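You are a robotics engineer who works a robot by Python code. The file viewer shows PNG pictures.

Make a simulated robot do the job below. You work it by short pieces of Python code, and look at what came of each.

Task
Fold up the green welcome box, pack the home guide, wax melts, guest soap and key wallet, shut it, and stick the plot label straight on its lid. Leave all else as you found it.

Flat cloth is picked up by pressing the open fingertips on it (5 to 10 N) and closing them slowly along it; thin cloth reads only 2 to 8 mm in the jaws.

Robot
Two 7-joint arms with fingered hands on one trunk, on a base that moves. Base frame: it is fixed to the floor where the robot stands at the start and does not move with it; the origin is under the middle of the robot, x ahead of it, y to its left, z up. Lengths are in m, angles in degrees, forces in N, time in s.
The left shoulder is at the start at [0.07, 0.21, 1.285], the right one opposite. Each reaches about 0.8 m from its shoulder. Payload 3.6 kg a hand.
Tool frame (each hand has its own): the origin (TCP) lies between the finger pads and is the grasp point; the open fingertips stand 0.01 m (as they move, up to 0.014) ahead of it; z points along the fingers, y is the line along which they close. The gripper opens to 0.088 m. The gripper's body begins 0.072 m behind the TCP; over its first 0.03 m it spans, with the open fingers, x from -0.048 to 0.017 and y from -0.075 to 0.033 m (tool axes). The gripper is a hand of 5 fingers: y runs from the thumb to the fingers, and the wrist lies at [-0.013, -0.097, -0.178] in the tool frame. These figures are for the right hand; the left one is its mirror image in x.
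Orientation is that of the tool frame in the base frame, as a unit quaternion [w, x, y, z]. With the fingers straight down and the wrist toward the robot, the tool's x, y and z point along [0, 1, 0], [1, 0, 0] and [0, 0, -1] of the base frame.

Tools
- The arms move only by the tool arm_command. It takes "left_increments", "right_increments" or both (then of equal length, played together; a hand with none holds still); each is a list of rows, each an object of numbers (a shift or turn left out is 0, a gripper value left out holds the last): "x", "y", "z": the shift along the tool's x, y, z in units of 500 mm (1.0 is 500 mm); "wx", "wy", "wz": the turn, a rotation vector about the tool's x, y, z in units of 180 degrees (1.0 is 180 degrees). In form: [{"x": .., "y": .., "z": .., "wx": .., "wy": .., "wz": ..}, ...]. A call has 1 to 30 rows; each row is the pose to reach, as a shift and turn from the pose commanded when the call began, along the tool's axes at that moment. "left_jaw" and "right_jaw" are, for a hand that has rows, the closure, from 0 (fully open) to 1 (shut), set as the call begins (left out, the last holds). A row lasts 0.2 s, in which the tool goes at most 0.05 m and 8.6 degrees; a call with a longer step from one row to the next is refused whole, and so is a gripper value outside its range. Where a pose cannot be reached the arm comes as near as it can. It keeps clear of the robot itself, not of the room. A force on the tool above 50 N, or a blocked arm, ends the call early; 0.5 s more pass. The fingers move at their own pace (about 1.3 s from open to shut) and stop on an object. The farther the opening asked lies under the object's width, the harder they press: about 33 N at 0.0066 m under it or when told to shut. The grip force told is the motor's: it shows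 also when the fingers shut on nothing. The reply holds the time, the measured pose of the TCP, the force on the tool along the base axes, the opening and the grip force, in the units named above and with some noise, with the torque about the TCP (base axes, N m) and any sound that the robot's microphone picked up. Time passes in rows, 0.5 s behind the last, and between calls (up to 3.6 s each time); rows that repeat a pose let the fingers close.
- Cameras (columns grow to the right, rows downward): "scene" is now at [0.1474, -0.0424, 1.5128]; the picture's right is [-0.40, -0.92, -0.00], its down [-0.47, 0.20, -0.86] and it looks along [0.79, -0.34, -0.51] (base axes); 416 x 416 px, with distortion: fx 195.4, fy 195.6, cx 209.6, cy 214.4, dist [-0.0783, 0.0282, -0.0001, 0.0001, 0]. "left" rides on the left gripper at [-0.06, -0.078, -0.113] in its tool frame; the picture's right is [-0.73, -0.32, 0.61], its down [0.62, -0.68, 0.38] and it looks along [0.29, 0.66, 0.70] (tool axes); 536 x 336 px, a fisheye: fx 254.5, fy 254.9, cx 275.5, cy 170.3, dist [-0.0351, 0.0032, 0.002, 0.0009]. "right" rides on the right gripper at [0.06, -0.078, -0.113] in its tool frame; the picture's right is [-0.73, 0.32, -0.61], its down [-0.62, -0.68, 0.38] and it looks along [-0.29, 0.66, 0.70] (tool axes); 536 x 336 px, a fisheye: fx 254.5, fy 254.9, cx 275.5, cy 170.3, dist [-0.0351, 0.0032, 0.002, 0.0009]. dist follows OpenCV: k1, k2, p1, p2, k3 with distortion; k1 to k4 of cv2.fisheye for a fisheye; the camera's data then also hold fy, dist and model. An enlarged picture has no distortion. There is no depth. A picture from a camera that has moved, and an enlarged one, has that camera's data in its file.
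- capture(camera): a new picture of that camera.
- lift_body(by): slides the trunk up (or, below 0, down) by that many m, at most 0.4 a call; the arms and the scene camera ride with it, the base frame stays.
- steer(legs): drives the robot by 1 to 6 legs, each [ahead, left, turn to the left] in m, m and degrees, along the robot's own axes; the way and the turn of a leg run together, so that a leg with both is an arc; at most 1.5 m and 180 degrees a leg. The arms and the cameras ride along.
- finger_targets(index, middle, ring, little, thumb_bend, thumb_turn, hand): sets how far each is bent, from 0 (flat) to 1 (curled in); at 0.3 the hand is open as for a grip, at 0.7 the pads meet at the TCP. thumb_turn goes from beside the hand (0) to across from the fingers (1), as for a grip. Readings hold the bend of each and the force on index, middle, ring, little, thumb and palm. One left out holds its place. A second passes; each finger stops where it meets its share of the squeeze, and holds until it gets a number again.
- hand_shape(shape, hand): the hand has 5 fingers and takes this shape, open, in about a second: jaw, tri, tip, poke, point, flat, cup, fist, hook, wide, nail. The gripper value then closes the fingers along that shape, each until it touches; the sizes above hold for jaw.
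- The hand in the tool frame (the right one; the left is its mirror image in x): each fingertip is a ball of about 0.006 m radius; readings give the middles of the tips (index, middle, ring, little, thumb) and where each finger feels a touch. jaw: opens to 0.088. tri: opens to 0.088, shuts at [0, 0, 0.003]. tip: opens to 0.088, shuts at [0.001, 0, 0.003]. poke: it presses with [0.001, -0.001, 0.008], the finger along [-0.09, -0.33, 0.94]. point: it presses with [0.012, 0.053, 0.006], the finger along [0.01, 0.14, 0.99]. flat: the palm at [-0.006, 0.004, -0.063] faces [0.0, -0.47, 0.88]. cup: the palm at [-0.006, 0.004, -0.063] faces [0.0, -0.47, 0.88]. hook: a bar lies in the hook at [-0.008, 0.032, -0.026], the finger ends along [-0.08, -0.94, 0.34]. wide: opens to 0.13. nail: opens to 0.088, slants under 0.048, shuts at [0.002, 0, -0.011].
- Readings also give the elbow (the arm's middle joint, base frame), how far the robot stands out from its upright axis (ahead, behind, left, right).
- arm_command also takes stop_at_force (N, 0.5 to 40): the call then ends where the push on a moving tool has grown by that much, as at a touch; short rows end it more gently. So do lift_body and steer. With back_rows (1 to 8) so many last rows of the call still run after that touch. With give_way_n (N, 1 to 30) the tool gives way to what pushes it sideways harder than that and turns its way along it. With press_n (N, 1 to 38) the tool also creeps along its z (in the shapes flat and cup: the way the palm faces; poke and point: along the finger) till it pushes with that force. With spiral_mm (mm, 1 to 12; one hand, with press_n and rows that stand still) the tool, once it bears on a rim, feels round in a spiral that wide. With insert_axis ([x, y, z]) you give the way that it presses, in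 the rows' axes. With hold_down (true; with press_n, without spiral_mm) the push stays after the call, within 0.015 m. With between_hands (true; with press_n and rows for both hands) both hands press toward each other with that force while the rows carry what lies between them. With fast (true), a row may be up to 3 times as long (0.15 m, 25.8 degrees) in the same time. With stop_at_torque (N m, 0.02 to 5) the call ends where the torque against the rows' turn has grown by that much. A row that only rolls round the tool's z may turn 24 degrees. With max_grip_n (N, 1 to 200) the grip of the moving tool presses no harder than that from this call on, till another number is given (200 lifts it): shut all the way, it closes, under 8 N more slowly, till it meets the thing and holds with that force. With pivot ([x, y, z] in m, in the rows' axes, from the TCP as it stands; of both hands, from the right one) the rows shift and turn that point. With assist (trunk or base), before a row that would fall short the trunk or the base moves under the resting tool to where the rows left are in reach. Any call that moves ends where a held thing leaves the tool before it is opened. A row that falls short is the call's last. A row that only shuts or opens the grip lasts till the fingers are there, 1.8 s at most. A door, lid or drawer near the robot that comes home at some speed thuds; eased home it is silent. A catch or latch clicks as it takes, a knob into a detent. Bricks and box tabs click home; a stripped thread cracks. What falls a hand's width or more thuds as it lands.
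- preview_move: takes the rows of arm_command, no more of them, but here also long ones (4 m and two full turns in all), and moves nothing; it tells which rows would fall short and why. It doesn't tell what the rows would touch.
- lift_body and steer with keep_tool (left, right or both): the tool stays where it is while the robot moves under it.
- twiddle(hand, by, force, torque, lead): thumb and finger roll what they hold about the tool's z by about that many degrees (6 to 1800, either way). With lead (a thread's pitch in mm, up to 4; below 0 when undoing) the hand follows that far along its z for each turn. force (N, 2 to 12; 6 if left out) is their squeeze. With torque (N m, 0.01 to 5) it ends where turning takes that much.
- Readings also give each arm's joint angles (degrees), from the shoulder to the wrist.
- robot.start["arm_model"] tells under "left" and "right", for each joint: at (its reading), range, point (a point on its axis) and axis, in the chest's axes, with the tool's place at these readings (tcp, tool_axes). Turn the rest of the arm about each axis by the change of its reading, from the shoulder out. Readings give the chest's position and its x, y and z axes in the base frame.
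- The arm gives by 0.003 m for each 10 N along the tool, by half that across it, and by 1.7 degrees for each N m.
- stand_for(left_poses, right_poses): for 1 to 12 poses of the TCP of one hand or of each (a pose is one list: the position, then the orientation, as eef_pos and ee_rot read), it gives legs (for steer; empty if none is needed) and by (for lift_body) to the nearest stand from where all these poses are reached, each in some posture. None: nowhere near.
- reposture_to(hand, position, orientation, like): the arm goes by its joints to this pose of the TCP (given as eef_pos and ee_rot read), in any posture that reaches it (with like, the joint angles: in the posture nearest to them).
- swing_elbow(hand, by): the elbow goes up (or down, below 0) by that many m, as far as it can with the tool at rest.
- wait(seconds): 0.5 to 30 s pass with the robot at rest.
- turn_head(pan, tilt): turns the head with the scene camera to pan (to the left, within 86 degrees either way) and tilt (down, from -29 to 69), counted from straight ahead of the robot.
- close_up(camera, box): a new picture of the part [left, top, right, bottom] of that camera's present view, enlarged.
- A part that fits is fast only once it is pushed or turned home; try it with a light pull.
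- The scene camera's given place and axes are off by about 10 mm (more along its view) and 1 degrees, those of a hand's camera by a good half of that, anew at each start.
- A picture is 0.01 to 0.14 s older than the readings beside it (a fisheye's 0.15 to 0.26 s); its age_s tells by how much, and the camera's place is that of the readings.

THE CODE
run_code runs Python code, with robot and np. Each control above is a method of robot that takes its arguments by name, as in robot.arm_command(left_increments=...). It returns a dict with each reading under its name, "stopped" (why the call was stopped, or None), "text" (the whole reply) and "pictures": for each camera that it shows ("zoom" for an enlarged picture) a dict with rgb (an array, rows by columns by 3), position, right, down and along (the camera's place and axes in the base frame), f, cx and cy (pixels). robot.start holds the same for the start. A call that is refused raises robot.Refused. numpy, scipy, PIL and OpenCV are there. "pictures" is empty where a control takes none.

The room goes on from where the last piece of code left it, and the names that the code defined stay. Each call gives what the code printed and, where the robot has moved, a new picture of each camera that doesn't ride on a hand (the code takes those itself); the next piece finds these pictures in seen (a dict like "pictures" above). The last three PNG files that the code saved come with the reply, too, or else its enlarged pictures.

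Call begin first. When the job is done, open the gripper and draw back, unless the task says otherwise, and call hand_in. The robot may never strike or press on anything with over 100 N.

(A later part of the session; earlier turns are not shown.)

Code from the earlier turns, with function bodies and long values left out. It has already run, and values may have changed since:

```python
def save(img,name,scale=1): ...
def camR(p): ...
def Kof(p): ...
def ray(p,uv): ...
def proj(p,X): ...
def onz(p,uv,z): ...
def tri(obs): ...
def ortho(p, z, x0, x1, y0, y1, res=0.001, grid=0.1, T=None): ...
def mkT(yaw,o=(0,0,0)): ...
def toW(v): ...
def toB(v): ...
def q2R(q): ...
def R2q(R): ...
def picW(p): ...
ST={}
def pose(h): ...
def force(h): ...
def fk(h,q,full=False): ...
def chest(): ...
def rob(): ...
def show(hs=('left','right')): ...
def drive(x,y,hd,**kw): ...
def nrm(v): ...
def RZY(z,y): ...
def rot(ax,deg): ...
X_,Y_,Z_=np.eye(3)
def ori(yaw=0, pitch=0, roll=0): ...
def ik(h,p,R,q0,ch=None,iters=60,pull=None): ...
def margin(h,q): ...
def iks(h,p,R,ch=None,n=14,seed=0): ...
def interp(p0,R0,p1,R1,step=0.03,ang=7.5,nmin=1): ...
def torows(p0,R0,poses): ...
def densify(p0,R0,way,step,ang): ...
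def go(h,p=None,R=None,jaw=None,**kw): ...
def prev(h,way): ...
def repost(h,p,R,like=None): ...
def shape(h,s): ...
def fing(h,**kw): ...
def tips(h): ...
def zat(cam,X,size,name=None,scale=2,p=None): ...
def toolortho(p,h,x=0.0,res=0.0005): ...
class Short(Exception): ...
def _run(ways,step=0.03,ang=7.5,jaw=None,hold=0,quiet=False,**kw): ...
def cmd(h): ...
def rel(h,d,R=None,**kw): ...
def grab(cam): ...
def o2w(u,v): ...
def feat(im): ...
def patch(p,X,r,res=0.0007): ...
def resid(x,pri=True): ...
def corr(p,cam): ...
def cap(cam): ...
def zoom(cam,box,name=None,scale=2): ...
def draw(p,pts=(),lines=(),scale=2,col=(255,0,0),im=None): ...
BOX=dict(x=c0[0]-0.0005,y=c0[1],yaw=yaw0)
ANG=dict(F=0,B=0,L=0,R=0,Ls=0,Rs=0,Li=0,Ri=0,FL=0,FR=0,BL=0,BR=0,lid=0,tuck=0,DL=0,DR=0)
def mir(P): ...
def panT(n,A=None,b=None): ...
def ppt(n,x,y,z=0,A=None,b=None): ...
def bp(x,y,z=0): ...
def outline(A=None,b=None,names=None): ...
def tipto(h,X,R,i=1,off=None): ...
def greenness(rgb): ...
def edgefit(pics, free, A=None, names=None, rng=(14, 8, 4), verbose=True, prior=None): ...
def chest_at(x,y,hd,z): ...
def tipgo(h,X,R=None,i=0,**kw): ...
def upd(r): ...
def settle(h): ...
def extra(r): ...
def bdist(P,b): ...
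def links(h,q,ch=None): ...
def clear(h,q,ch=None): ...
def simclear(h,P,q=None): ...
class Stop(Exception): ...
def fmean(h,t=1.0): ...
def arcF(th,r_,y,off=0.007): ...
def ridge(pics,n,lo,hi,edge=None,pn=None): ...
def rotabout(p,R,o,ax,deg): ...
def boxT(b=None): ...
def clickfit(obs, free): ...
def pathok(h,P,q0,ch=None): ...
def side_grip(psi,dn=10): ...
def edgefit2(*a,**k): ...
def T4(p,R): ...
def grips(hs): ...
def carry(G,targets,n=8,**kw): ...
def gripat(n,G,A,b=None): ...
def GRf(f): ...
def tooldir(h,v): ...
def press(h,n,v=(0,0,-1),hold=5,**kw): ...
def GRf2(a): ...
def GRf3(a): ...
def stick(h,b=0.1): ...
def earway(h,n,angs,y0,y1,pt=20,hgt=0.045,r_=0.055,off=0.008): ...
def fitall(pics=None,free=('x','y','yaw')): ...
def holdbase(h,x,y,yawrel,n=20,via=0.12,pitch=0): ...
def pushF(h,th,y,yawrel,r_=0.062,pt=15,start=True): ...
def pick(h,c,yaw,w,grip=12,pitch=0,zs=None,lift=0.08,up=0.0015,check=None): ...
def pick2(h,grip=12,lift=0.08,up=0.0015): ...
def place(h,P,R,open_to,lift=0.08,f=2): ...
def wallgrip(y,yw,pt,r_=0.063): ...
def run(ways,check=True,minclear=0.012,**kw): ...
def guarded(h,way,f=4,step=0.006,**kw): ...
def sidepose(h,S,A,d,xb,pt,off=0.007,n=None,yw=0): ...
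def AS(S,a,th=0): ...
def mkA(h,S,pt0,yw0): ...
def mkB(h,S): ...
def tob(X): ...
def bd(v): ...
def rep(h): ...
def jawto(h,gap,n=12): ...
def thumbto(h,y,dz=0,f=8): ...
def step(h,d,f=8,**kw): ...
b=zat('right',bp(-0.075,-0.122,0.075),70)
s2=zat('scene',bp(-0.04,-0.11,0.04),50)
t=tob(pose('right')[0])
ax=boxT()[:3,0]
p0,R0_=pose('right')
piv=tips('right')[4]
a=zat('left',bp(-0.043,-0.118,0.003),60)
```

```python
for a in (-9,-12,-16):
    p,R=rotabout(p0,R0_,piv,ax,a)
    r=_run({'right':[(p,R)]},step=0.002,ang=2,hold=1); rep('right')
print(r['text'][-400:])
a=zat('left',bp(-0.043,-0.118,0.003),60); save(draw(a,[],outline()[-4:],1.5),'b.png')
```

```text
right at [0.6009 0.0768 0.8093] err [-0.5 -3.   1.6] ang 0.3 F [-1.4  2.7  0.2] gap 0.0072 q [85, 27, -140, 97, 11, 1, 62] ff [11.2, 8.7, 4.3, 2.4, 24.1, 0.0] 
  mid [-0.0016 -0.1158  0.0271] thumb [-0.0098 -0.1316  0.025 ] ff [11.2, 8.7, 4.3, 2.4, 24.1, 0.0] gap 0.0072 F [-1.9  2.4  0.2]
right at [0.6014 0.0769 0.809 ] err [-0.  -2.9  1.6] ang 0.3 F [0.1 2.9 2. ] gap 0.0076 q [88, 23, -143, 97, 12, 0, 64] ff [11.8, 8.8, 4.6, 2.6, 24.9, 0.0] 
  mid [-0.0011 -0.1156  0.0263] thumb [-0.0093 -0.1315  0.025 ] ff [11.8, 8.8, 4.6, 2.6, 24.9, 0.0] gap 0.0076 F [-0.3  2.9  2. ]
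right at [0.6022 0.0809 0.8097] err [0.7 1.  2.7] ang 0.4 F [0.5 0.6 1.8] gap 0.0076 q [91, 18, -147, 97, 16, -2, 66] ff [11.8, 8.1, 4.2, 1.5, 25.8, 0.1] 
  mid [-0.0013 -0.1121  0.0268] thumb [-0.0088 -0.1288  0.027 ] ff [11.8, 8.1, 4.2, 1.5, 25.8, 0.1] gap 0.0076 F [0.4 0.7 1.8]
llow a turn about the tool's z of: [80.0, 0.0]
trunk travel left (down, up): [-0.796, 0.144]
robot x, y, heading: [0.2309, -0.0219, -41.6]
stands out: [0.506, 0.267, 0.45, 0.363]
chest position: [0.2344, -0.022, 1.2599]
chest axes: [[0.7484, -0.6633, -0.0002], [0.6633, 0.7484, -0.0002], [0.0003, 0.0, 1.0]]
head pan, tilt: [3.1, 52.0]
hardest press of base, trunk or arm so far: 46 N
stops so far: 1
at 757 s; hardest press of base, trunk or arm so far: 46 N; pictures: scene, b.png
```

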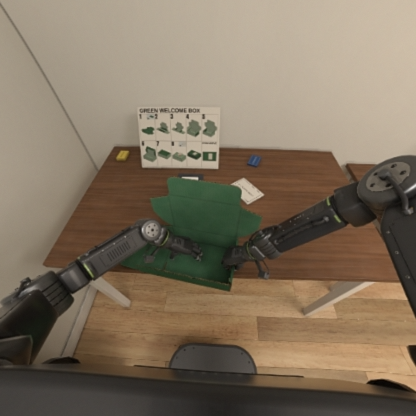

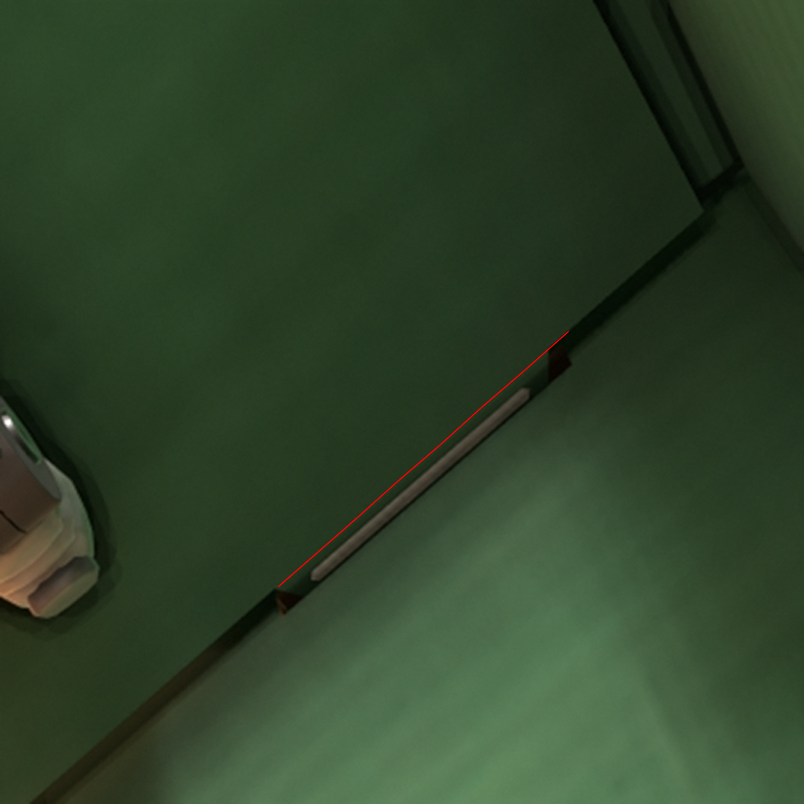

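```python
print([k for k in r.keys() if not k.startswith(('left_','right_'))])
jawto('right',0.018,n=30)
a=zat('left',bp(-0.043,-0.118,0.003),60); save(draw(a,[],outline()[-4:],1.5),'b.png')
a=zat('left',bp(0.043,-0.118,0.003),60); save(draw(a,[],outline()[-4:],1.5),'a.png')
s2=zat('scene',bp(-0.04,-0.11,0.04),50); save(draw(s2,[],[],2),'c.png')
```

```text
['stopped', 'text', 'clock', "right joints allow a turn about the tool's z of", 'trunk travel left (down, up)', 'robot x, y, heading', 'stands out', 'chest position', 'chest axes', 'head pan, tilt', 'hardest press of base, trunk or arm so far', 'stops so far', 'pictures']
  > ['heard: click, click']
  mid [ 0.0009 -0.1089  0.0214] thumb [-0.0079 -0.1403  0.0236] ff [0.1, 0.0, 0.1, 0.0, 0.1, 0.0] gap 0.0195 F [0.  0.  0.4]
at 763 s; hardest press of base, trunk or arm so far: 46 N; pictures: scene, b.png, a.png, c.png
```

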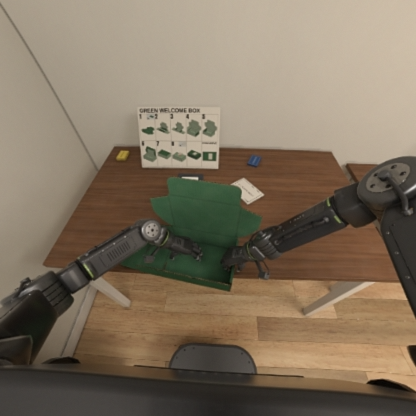

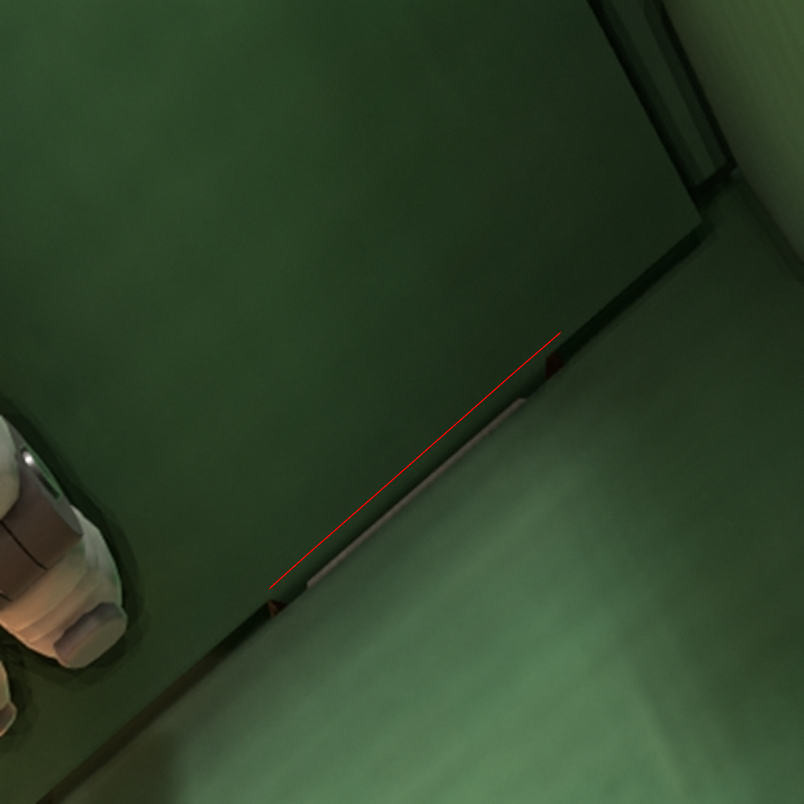

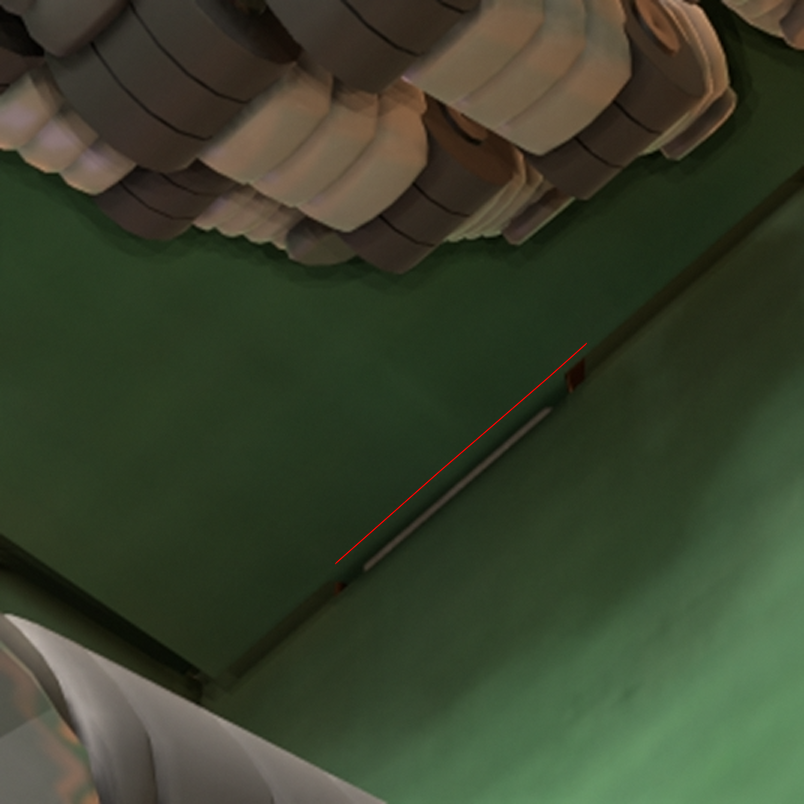

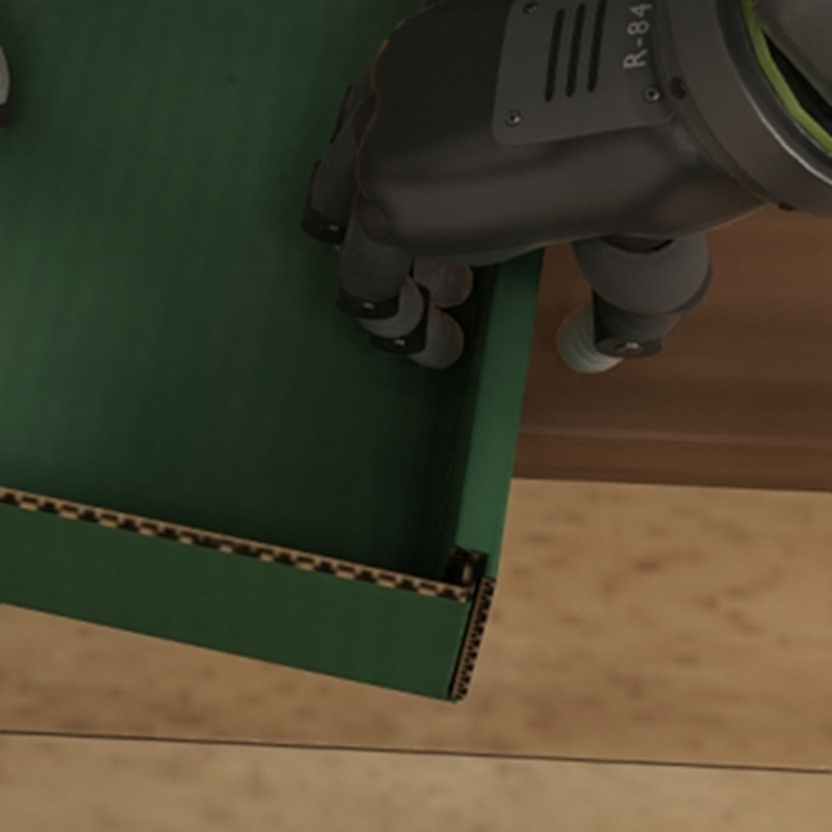

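```python
ANG.update(R=90,Rs=90,Ri=90,FR=90,BR=90,F=89,B=89,lid=3)
t=tob(pose('right')[0])
Rg=ori(BOX['yaw']+88,6)
go('right',bp(-0.009,-0.1215,0.045),Rg,step=0.006,ang=3)
rel('right',[0,0,0],jaw=1,max_grip_n=10,hold=3)
p0,R0_=pose('left'); piv=tips('left')[1]
go('left',*rotabout(p0+[0,0,0.0005],R0_,piv,R0_[:,0],-3),step=0.002,ang=2)
press('left',5)
piv=tips('left')[1]; print(piv,tob(piv))
p0,R0_=pose('right'); way=[]
for a in np.linspace(2,18,9):
    p,_=rotabout(p0,R0_,piv,Z_,a); way.append((p,rot(Z_,0.6*a)@R0_))
run({'right':way},step=0.005)
c=rotabout(bp(0,0),np.eye(3),piv,Z_,18)[0]; BOX.update(x=c[0],y=c[1],yaw=BOX['yaw']+18)
SIDE=['L','Li','Ls']
s=zat('scene',bp(0.0,0,0.08),230); save(draw(s,[],outline(),2.4),'a.png')
```

```text
right at [0.6011 0.0797 0.8272] err [-0.8 -1.4  0.7] ang 0.3 F [-0.   0.5 -0.9] gap 0.0196 q [85, 31, -137, 101, 10, 0, 61] ff [0.0, 0.1, 0.0, 0.0, 0.0, 0.1] 
right at [0.601  0.08   0.8272] err [-0.   0.4  0. ] ang 0.4 F [0.8 3.3 0.4] gap 0.0057 q [85, 31, -137, 101, 10, 0, 61] ff [4.3, 2.3, 2.0, 2.6, 8.8, 0.1] 
left at [0.6421 0.2492 0.7901] err [ 0.7 -1.2  2.1] ang 2.4 F [-0.1 -3.  30.3] gap 0.0776 q [30, 36, -54, 83, 82, -56, -66] ff [0.0, 4.6, 0.0, 0.1, 25.6, 0.1] 
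left at [0.6417 0.2517 0.7928] err [0.3 1.3 4.8] ang 1.3 F [1.  1.4 6.2] gap 0.0762 q [29, 36, -53, 84, 83, -57, -67] ff [0.0, 0.0, 0.1, 0.0, 5.6, 0.0] 
[0.6528 0.2028 0.792 ] [0.0214 0.007  0.0105]
right at [0.6443 0.0701 0.8255] err [ 2.3 -0.1 -2.1] ang 0.1 F [-1.3  2.4  0.9] gap 0.0056 q [88, 24, -142, 86, 8, 19, 62] ff [4.9, 2.7, 2.5, 0.7, 8.6, 0.0]
at 775 s; hardest press of base, trunk or arm so far: 46 N; pictures: scene, a.png
```

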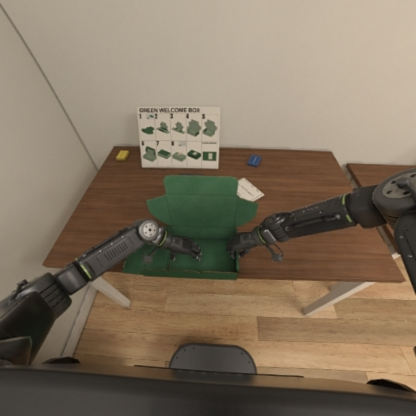

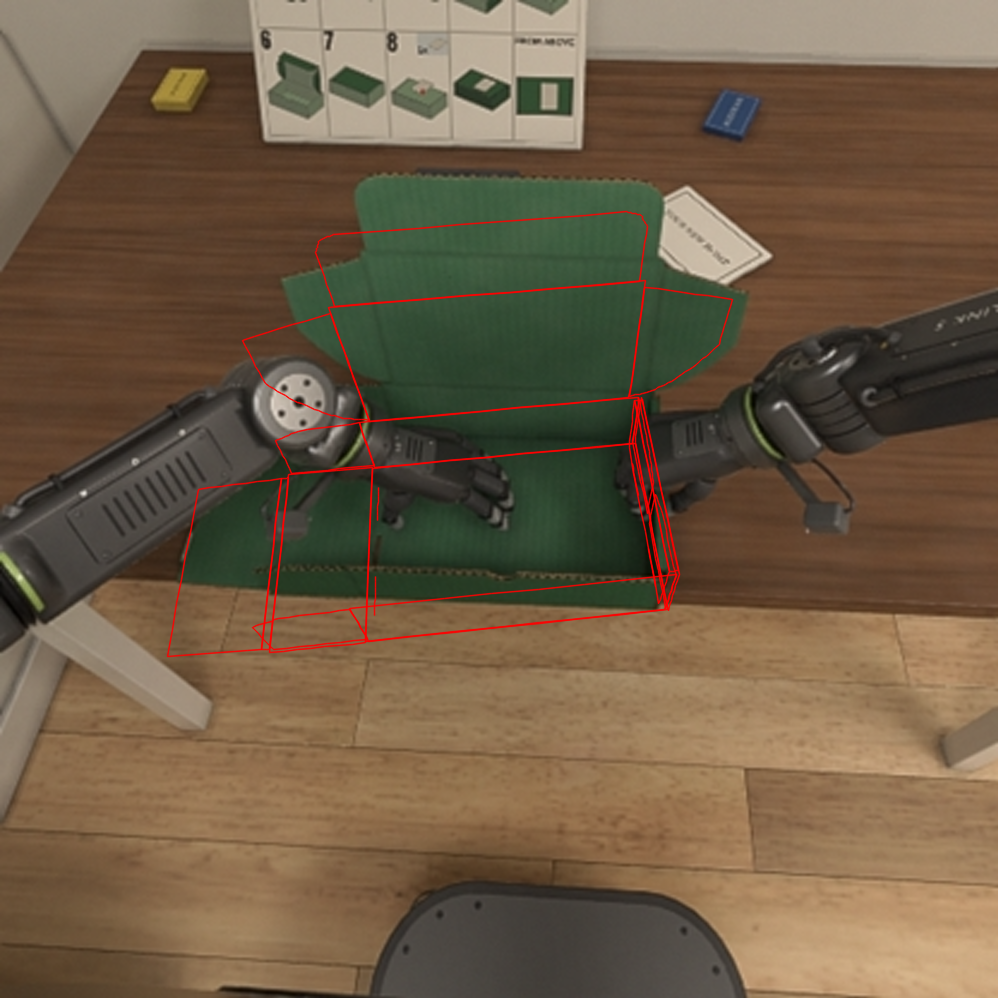

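```python
rel('left',[0,0,0.12],step=0.015,quiet=True)
shape('left','tip')
BOX.update(x=0.652,y=0.195,yaw=1)
def fitall():
    s=zat('scene',bp(0.0,0,0.08),230); edgefit([s],['x','y','yaw'],names=SIDE+['base'],rng=(14,8,4)); return s
pl,Rl=wallgrip(0.09,-10,5)
go('left',pl+[-0.01,0.0,0.08],Rl,jaw=0.55,step=0.02)
s=fitall(); save(draw(s,[],outline(),2.4),'a.png')
```

```text
left at [0.5605 0.287  0.9221] err [-0.9  3.4 -2.4] ang 0.8 F [0.5 0.  0. ] gap 0.0402 q [-1, 44, -35, 141, 5, -78, 48] ff [0.1, 0.0, 0.0, 0.0, 0.0, 0.1] 
fit {'x': 653.8, 'y': 190.3, 'yaw': -0.7} n 46 med 0.05
at 783 s; hardest press of base, trunk or arm so far: 46 N; pictures: scene, a.png
```

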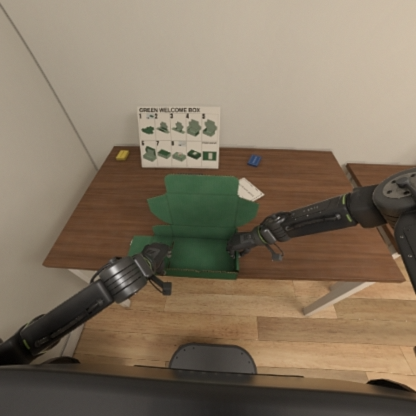

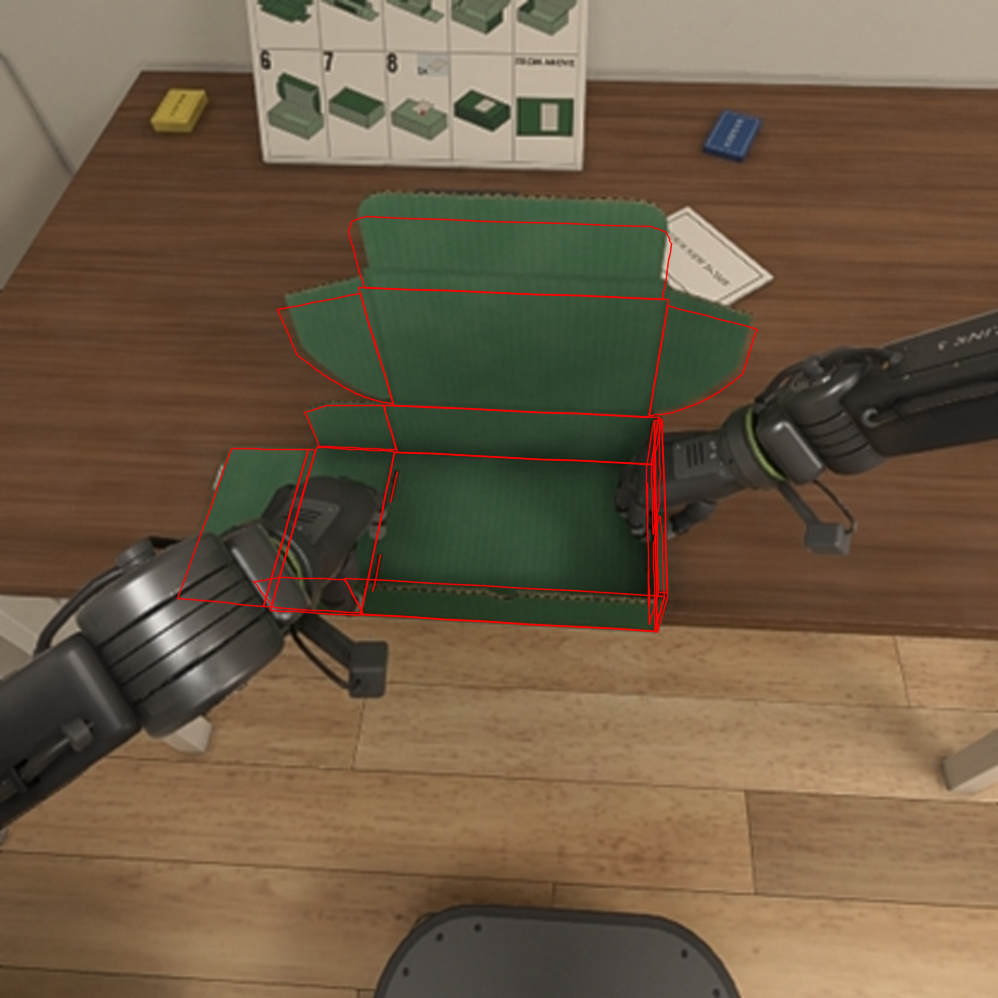

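```python
ANG.update(B=87,F=88,lid=1)
pl,Rl=wallgrip(0.09,-6,4)
run({'left':[(pl+[0,0,0.04],Rl),(pl,Rl)]},step=0.012)
rel('left',[0,0,0],jaw=1,max_grip_n=12,hold=5)
G=grips(['left','right'])
carry(G,[dict(x=0.633,y=0.09,yaw=9)],n=16)
run({h:[(None,None)] for h in G},jaw={'left':0.55,'right':0.6},hold=4,quiet=True)
run({h:[(cmd(h)[0]+[0,0,0.075],None)] for h in G},step=0.015,quiet=True)
run({'left':[([0.58,0.34,0.93],ori(-35,12))]},step=0.02,quiet=True)
s=fitall(); save(draw(s,[],outline(),2.4),'a.png')
```

```text
left at [0.5733 0.2832 0.8417] err [-1.4  2.  -2.9] ang 0.3 F [ 0.4 -0.7  0.6] gap 0.0402 q [-4, 39, -39, 126, -3, -66, 49] ff [0.1, 0.0, 0.0, 0.1, 0.1, 0.0] 
left at [0.5736 0.2834 0.8417] err [0.2 0.2 0. ] ang 0.1 F [0.8 0.  0.4] gap 0.0 q [-4, 39, -39, 126, -3, -66, 49] ff [12.0, 0.0, 0.0, 0.1, 11.8, 0.0] 
left at [0.5373 0.1664 0.8405] err [-0.9 -1.8 -1.2] ang 0.2 F [ 0.6 -1.1  0. ] gap 0.0 q [-11, 10, -44, 121, -31, -78, 47] ff [12.5, 0.1, 0.0, 0.0, 11.7, 0.1] 
right at [ 0.6478 -0.0304  0.8259] err [3.  0.4 0.4] ang 0.5 F [-1.9  3.4  6.8] gap 0.0062 q [80, 40, -128, 78, -23, 40, 69] ff [5.5, 2.9, 1.3, 3.0, 9.0, 0.1] 
Traceback (most recent call last):
  File "code95", line 9, in <module>
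    run({h:[(cmd(h)[0]+[0,0,0.075],None)] for h in G},step=0.015,quiet=True)
    ~~~^^^^^^^^^^^^^^^^^^^^^^^^^^^^^^^^^^^^^^^^^^^^^^^^^^^^^^^^^^^^^^^^^^^^^
  File "code66", line 8, in run
    if 'every row is in reach' not in t: raise Short(t.split('\n')[0])
                                         ^^^^^^^^^^^^^^^^^^^^^^^^^^^^^
Short: left hand would fall short: row 5 (row 5: the arm would meet the robot's body; short by 0.004 m and 0.0 degrees; another posture of the arm reaches the last pose; with assist the robot looks for a place from which the rows are in reach)
at 795 s; hardest press of base, trunk or arm so far: 46 N; pictures: scene
```

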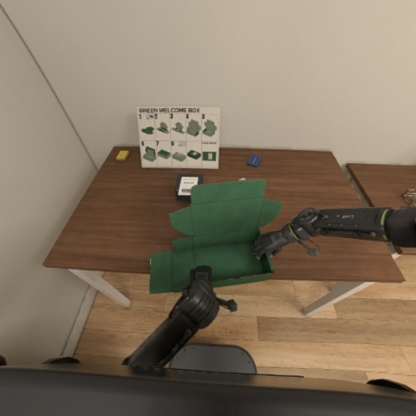

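```python
run({'left':[(cmd('left')[0]+[0,0.005,0.04],ori(0,10)),([0.55,0.22,0.91],ori(-15,14)),([0.56,0.34,0.92],ori(-35,14))]},step=0.015,quiet=True)
rel('right',[0,0,0.08],step=0.015,quiet=True)
s=fitall()
tipL=stick('left',0.1)
holdbase('right',0.0,-0.035,78,n=22,via=0.11)
s=fitall(); a=cap('left'); ridge([s,a],'F',70,110,edge=[(-0.158,0.126),(-0.154,0.177),(-0.142,0.2)],pn='FL'); ridge([s,a],'B',70,110,edge=[(0.158,0.126),(0.154,0.177),(0.142,0.2)],pn='BL')
save(draw(s,[],outline(),2.4),'a.png'); save(draw(a,[],outline(),2),'b.png')
```

```text
fit {'x': 632.5, 'y': 89.5, 'yaw': 10.0} n 56 med 0.21
[0.1, 0.93, 0.95, 0.96, 1.0, 0.93] [[-0.0082, 0.0704, -0.0097], [0.0087, -0.0105, -0.0381], [0.0202, -0.0122, -0.0453], [0.0291, -0.0107, -0.052], [-0.0084, 0.0314, -0.0279]]
right at [0.6388 0.0551 0.8056] err [ 0.2  0.1 -0.9] ang 0.2 F [ 0.1 -0.3 -0.3] gap 0.0808 q [80, 30, -132, 86, -34, 18, 97] ff [0.0, 0.0, 0.1, 0.0, 0.0, 0.0] 
  > ["stopped in row 8 (right hand): the force on the tool changed by as much as was asked; the commanded pose now lies on the row's line, as far along as the tool got"]
right at [0.6401 0.0549 0.7901] err [-0.6  2.3 -1.7] ang 0.6 F [-0.1 -6.2 23.6] gap 0.0809 q [77, 29, -129, 82, -34, 18, 94] ff [0.0, 12.6, 0.0, 0.1, 11.5, 0.1] 
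[None, [-0.0079, 0.0544, 0.0085], None, None, [0.0039, -0.0542, 0.0065]]
fit {'x': 632.4, 'y': 89.7, 'yaw': 10.0} n 53 med 0.22
F 86.0 score 0.148
B 82.5 score 0.148
at 819 s; hardest press of base, trunk or arm so far: 46 N; pictures: scene, a.png, b.png
```

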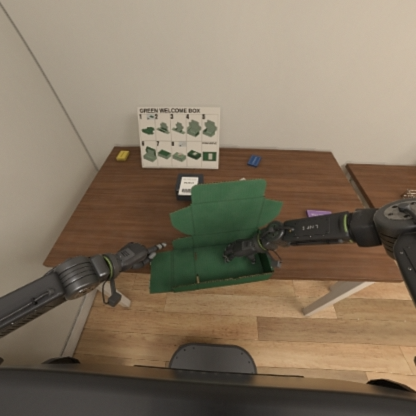

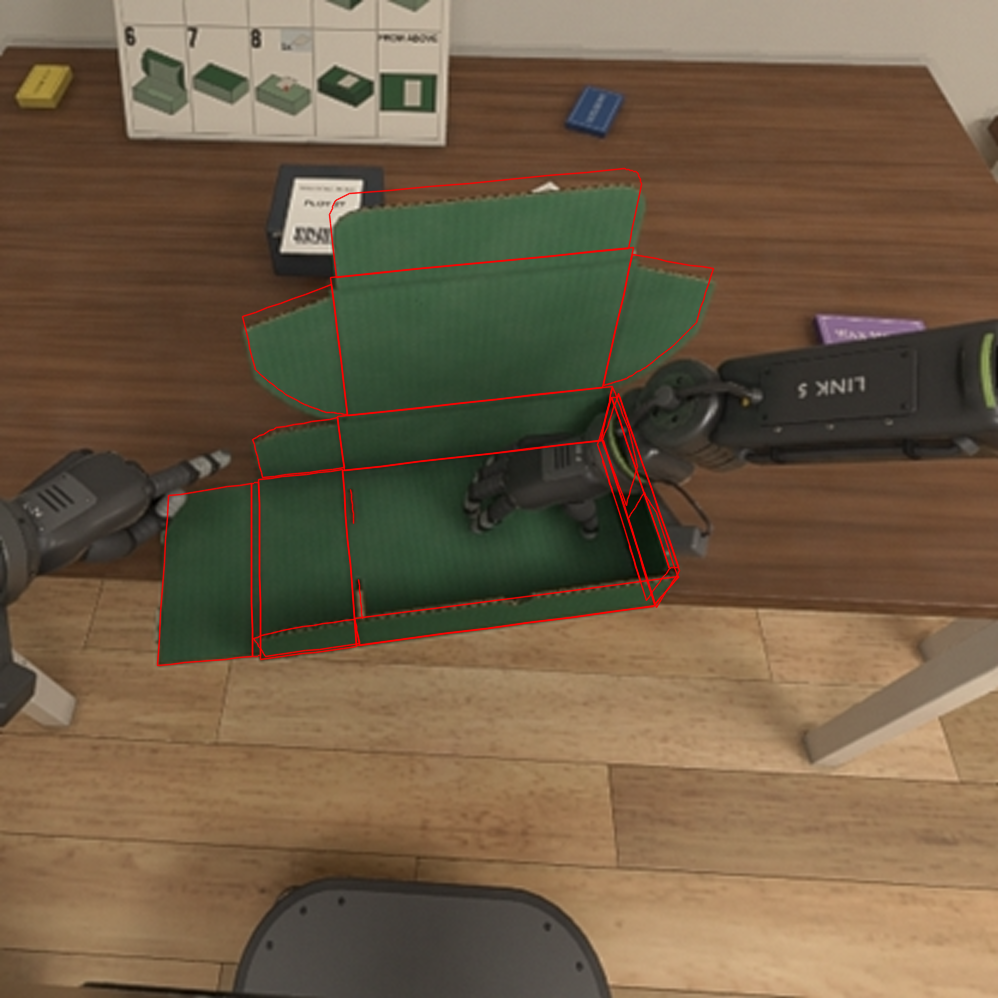

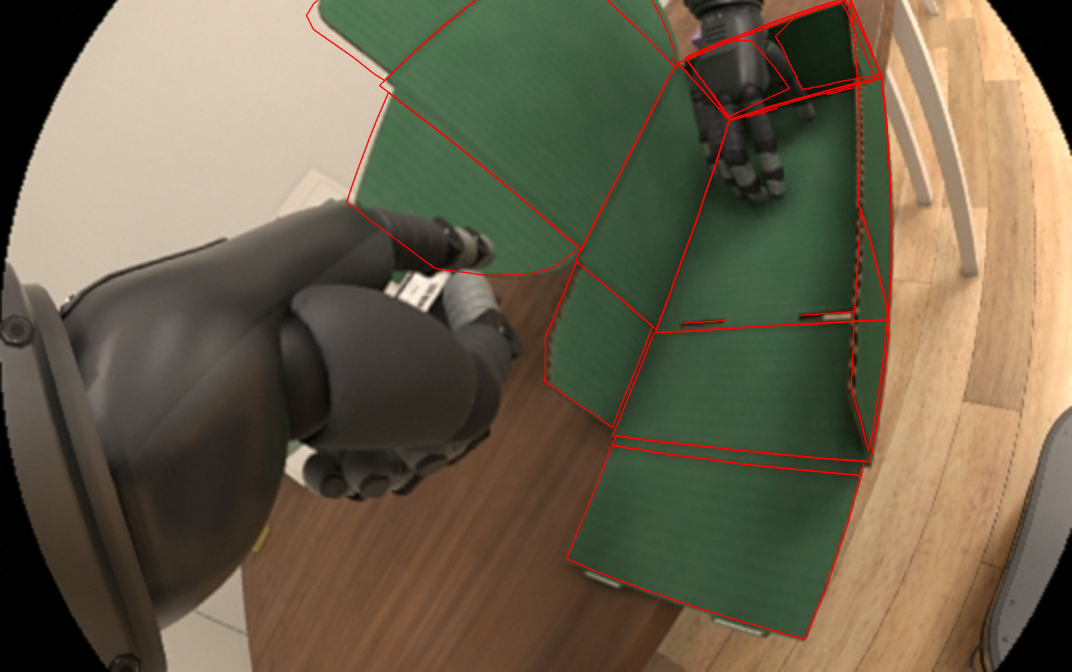

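```python
ANG.update(B=85,lid=4)
kw=dict(pt=7,hgt=0.025,r_=0.056)
w=earway('left','FL',[-18],50,85,**kw)
run({'left':[(w[0][0]+[-0.02,0.02,0.08],w[0][1]),(w[0][0]+[-0.012,0.005,0.0],w[0][1]),w[0]]},step=0.015,minclear=0.005)
for rg in (range(-9,46,9),range(54,97,8),range(104,126,7)):
    guarded('left',earway('left','FL',rg,50,85,**kw),minclear=0.005); print(tob(tips('left')[0]),ST.get('left_touch'))
s=zat('scene',bp(0.0,0.08,0.04),110); ridge([s],'FL',90,140)
save(draw(s,[],outline(),2),'a.png')
```

```text
left at [0.4495 0.2919 0.7872] err [ 0.7 -1.1  0.7] ang 0.2 F [-0.8  0.1 -0.7] gap 0.0291 q [-31, 49, -29, 125, 9, -30, 14] ff [0.1, 0.0, 0.0, 0.0, 0.0, 0.0] 
left at [0.5189 0.3052 0.7906] err [-1.3 -2.   0. ] ang 0.1 F [-0.4  1.   0.1] gap 0.028 q [0, 60, -50, 116, 39, -24, -3] ff [1.1, 0.1, 0.0, 0.0, 0.1, 0.1] 
[-0.0494  0.1694  0.0258] [[-0.0023, 0.0761, -0.0071], None, None, None, None]
left at [0.5648 0.2768 0.7934] err [ 0.7  1.8 -0.3] ang 0.4 F [-0.1  1.1  0.8] gap 0.0281 q [22, 55, -65, 106, 70, -28, -33] ff [0.8, 0.1, 0.1, 0.0, 0.1, 0.0] 
[-0.0243  0.1294  0.0297] [[-0.0077, 0.0751, -0.0073], None, None, None, None]
left at [0.5719 0.2471 0.7927] err [0.7 0.3 0.3] ang 0.2 F [ 0.5  0.3 -0.1] gap 0.0281 q [27, 50, -67, 103, 75, -33, -42] ff [0.8, 0.0, 0.1, 0.0, 0.1, 0.0] 
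[-0.0315  0.0981  0.0288] [[-0.0076, 0.0751, -0.0072], None, None, None, None]
FL 127.0 score 0.041
at 836 s; hardest press of base, trunk or arm so far: 46 N; pictures: scene, a.png
```

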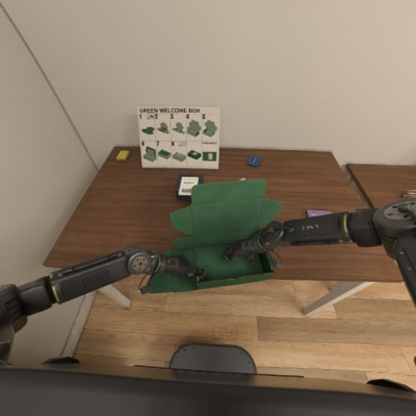

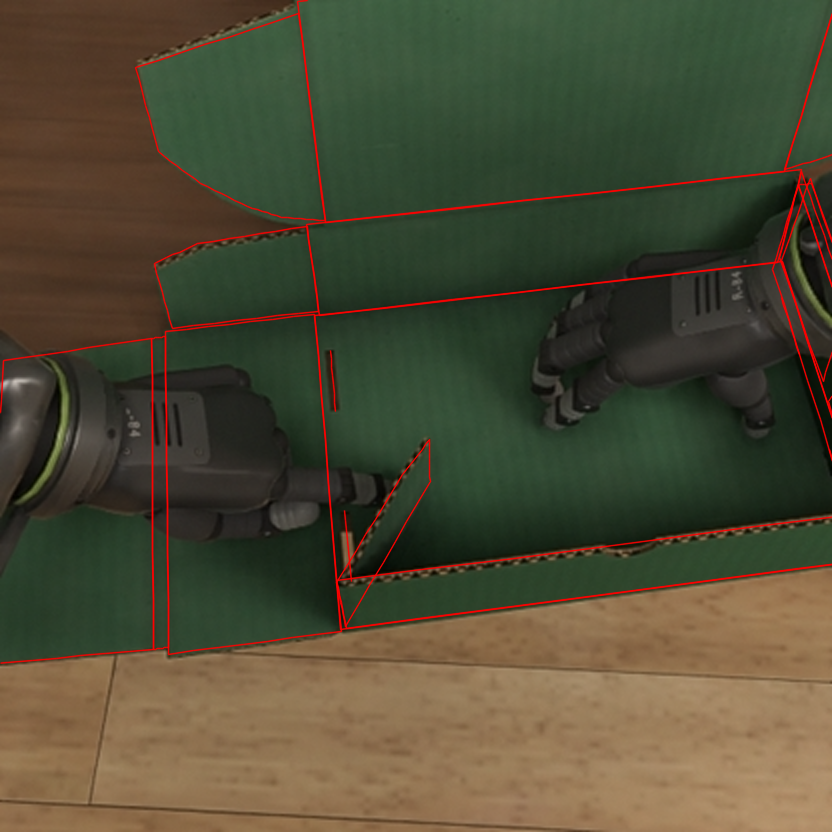

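```python
rel('left',bd([0.0,0.09,0.005]),step=0.01,minclear=0.005,quiet=True)
rel('left',bd([0.0,0.045,0.02]),step=0.02,quiet=True)
s2=zat('scene',bp(0.0,0.08,0.04),110); a=cap('left'); ridge([s2,a],'FL',60,120)
fing('left',index=0.12); settle('left'); print(ST['left_fingertips'][0])
R=ori(BOX['yaw']-76,5)
run({'left':[(tipto('left',bp(0.11,0.228,0.04),R,0),R),(tipto('left',bp(0.105,0.18,0.021),R,0),R)]},step=0.012,minclear=0.005)
for rg in (range(0,46,9),range(54,97,8),range(102,121,6)):
    guarded('left',earway('left','BL',rg,76,78,pt=5,hgt=0.021,r_=0.058),minclear=0.005); print(tob(tips('left')[0]),ST.get('left_touch'))
s=zat('scene',bp(0.0,0.08,0.04),110); ridge([s],'BL',90,140)
save(draw(s,[],outline(),2),'a.png')
```

```text
FL 92.0 score 0.060
[-0.0072, 0.0672, -0.0069]
left at [0.6835 0.3485 0.789 ] err [-0.6 -0.3 -0.8] ang 0.3 F [-0.1  0.1  0. ] gap 0.0281 q [35, 48, -63, 78, 99, -40, -64] ff [0.0, 0.1, 0.0, 0.0, 0.0, 0.0] 
left at [0.6317 0.3312 0.7919] err [2.  0.9 0.2] ang 0.7 F [-0.1  0.9 -1.1] gap 0.032 q [30, 54, -65, 92, 92, -33, -53] ff [1.4, 0.0, 0.0, 0.0, 0.0, 0.0] 
[0.0524 0.1641 0.0325] [[-0.0105, 0.0826, -0.0148], None, None, None, None]
left at [0.6101 0.2905 0.7846] err [-2.3 -0.4 -1.1] ang 0.5 F [ 0.4 -0.   0.7] gap 0.0325 q [31, 52, -69, 96, 80, -30, -41] ff [0.7, 0.0, 0.1, 0.1, 0.0, 0.0] 
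[0.0211 0.1264 0.0254] [[-0.0115, 0.0833, -0.0152], None, None, None, None]
left at [0.6228 0.2675 0.7851] err [0.4 0.4 0.8] ang 0.3 F [-0.3  1.1 -0.6] gap 0.0324 q [32, 48, -69, 94, 78, -32, -39] ff [1.0, 0.0, 0.0, 0.0, 0.0, 0.0] 
[0.0278 0.101  0.025 ] [[-0.0064, 0.0838, -0.0166], None, None, None, None]
BL 120.5 score 0.080
at 858 s; hardest press of base, trunk or arm so far: 46 N; pictures: scene, a.png
```

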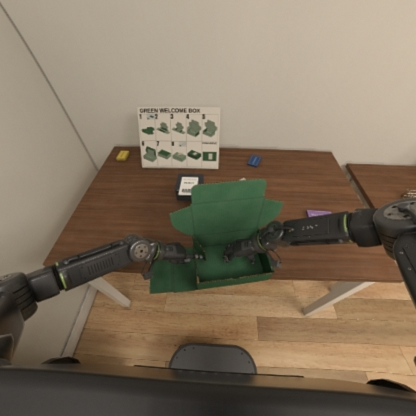

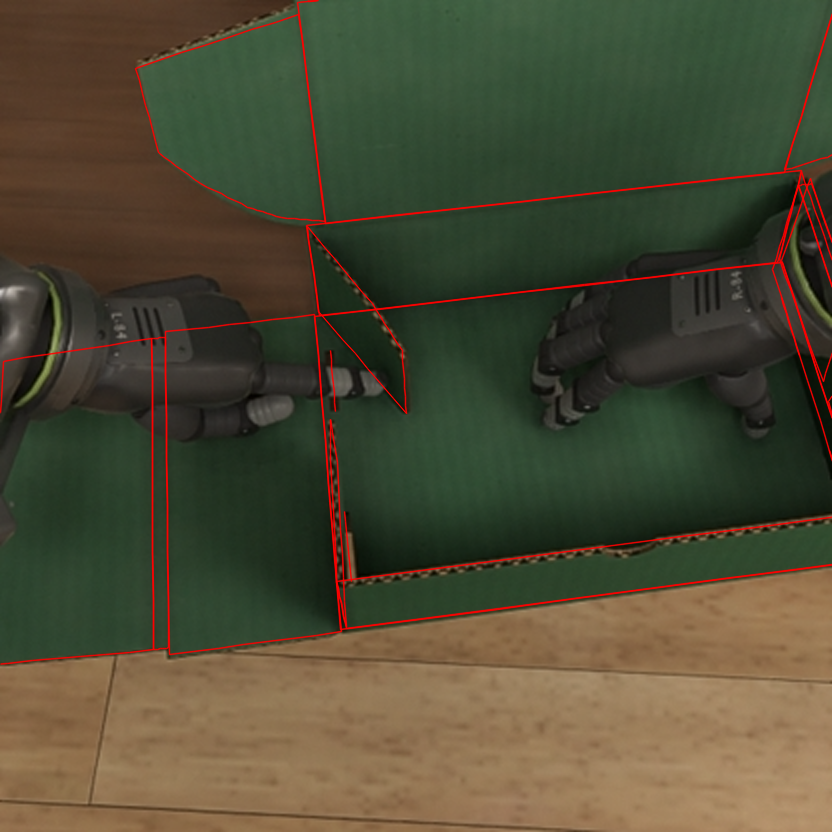

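```python
rel('left',bd([0.0,0.09,0.005]),step=0.01,minclear=0.005,quiet=True)
rel('left',bd([0.0,0.045,0.05]),step=0.02,quiet=True)
s2=zat('scene',bp(0.0,0.08,0.04),110); a=cap('left'); ridge([s2,a],'BL',60,120); ridge([s2,a],'FL',60,120)
shape('left','jaw'); rel('left',[0,0,0],jaw=0.2,hold=3,quiet=True,max_grip_n=200); settle('left')
s=fitall()
wA=mkA('left','L',46,-35); wB=mkB('left','L'); p0,R0_=wA[0]
out=boxT()[:3,1]
run({'left':[(p0+0.06*out+[-0.02,0,0.10],R0_),(p0+0.055*out+[-0.02,0,-0.012],R0_),(p0+[0,0,-0.012],R0_)]},step=0.015)
guarded('left',wA[:11],f=5,step=0.008)
print(ST.get('left_touch'))
s2=zat('scene',bp(0.0,0.12,0.04),130)
save(draw(s2,[],outline(AS('L',40,16)),2),'a.png')
```

```text
BL 88.5 score 0.086
FL 92.0 score 0.049
fit {'x': 632.2, 'y': 89.7, 'yaw': 10.0} n 58 med 0.1
left at [0.5084 0.3569 0.7238] err [-0.6 -0.2  0.5] ang 0.2 F [ 1.   0.6 -1.2] gap 0.0731 q [-23, 22, 0, 71, 136, -58, -134] ff [0.0, 0.3, 0.0, 0.0, 0.0, 0.0] 
left at [0.5244 0.3318 0.8492] err [-1.2  0.5 -0.4] ang 0.2 F [ 0.   0.1 -0.4] gap 0.073 q [-28, 41, -5, 102, 133, -47, -111] ff [0.0, 1.0, 0.1, 0.0, 0.0, 0.1] 
[None, [0.0071, 0.0548, -0.008], None, None, None]
at 882 s; hardest press of base, trunk or arm so far: 46 N; pictures: scene, a.png
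```

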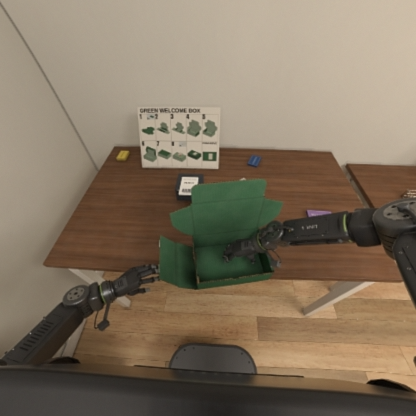

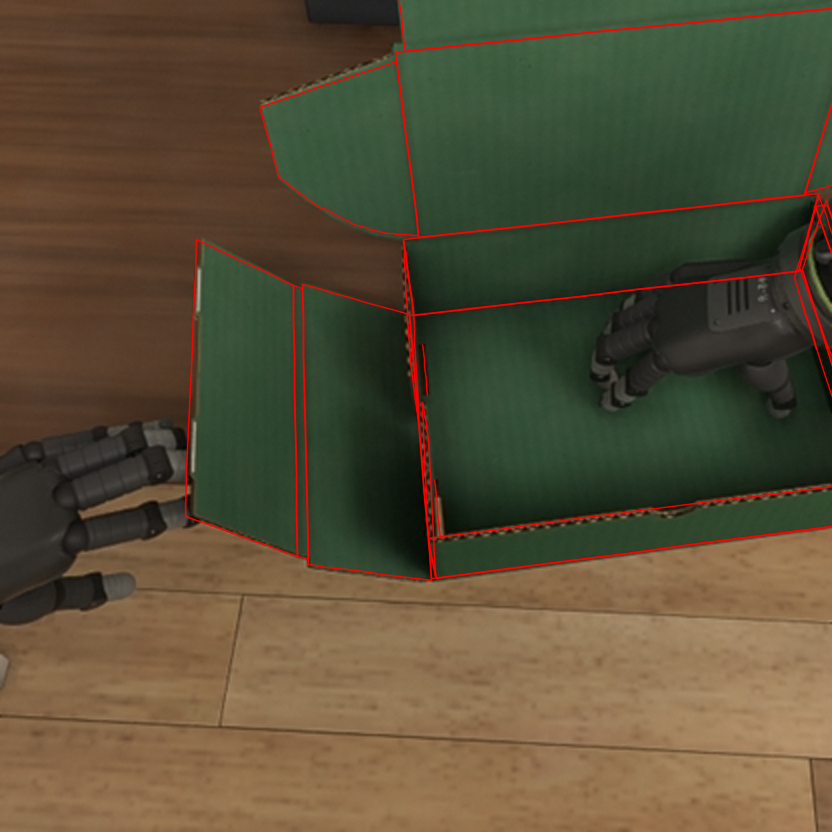

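```python
full=wA[11::2]+wB[::2]+[(wB[-1][0]+bd([0,0.01,-0.06]),wB[-1][1])]
t=robot.preview_move(left_increments=torows(*cmd('left'),full))['text']; print(t.split('\n')[0]); print(pathok('left',full,ST['left_joint angles']))
if 'every row' in t:
    guarded('left',wA[11:],f=5,step=0.008); print(ST.get('left_touch'))
    guarded('left',wB[:9],f=5,step=0.006); print(ST.get('left_touch'))
    guarded('left',wB[9:],f=6,step=0.005); rep('left')
    a=cap('left'); s2=zat('scene',bp(0.0,0.08,0.06),110)
    save(draw(s2,[],outline(AS('L',90,90)),2),'b.png'); save(draw(a,[],outline(AS('L',90,90)),2),'c.png')
```

```text
every row is in reach
('err 0.0001 marg 23 clr 0.073', array([ 29.,  38., -60.,  99.,  66., -53., -37.]))
left at [0.5924 0.2501 0.8966] err [ 0.5  0.4 -0. ] ang 0.2 F [-0.6  1.   0.7] gap 0.0697 q [0, 43, -25, 101, 121, -49, -91] ff [0.7, 0.0, 0.0, 0.0, 0.1, 0.0] 
[[-0.0093, 0.0451, 0.0089], None, None, None, None]
left at [0.5989 0.2169 0.8952] err [-0.1  0.9 -0.9] ang 0.5 F [-0.5  2.4  0.5] gap 0.0696 q [19, 47, -44, 109, 89, -43, -53] ff [1.9, 0.0, 0.0, 0.0, 0.0, 0.1] 
[[-0.0079, 0.0451, 0.0093], None, None, None, None]
left at [0.607  0.1973 0.8739] err [ 2.8  1.1 -0.7] ang 0.4 F [-0.3  1.4  1.8] gap 0.0696 q [32, 38, -55, 108, 65, -61, -30] ff [0.0, 2.0, 0.1, 0.0, 0.0, 0.0] 
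  mid [0.0034 0.0685 0.088 ] thumb [-0.0061  0.1524  0.0893] ff [0.0, 2.0, 0.1, 0.0, 0.0, 0.0] gap 0.0696 F [-0.   1.4  1.8]
at 896 s; hardest press of base, trunk or arm so far: 46 N; pictures: scene, b.png, c.png
```

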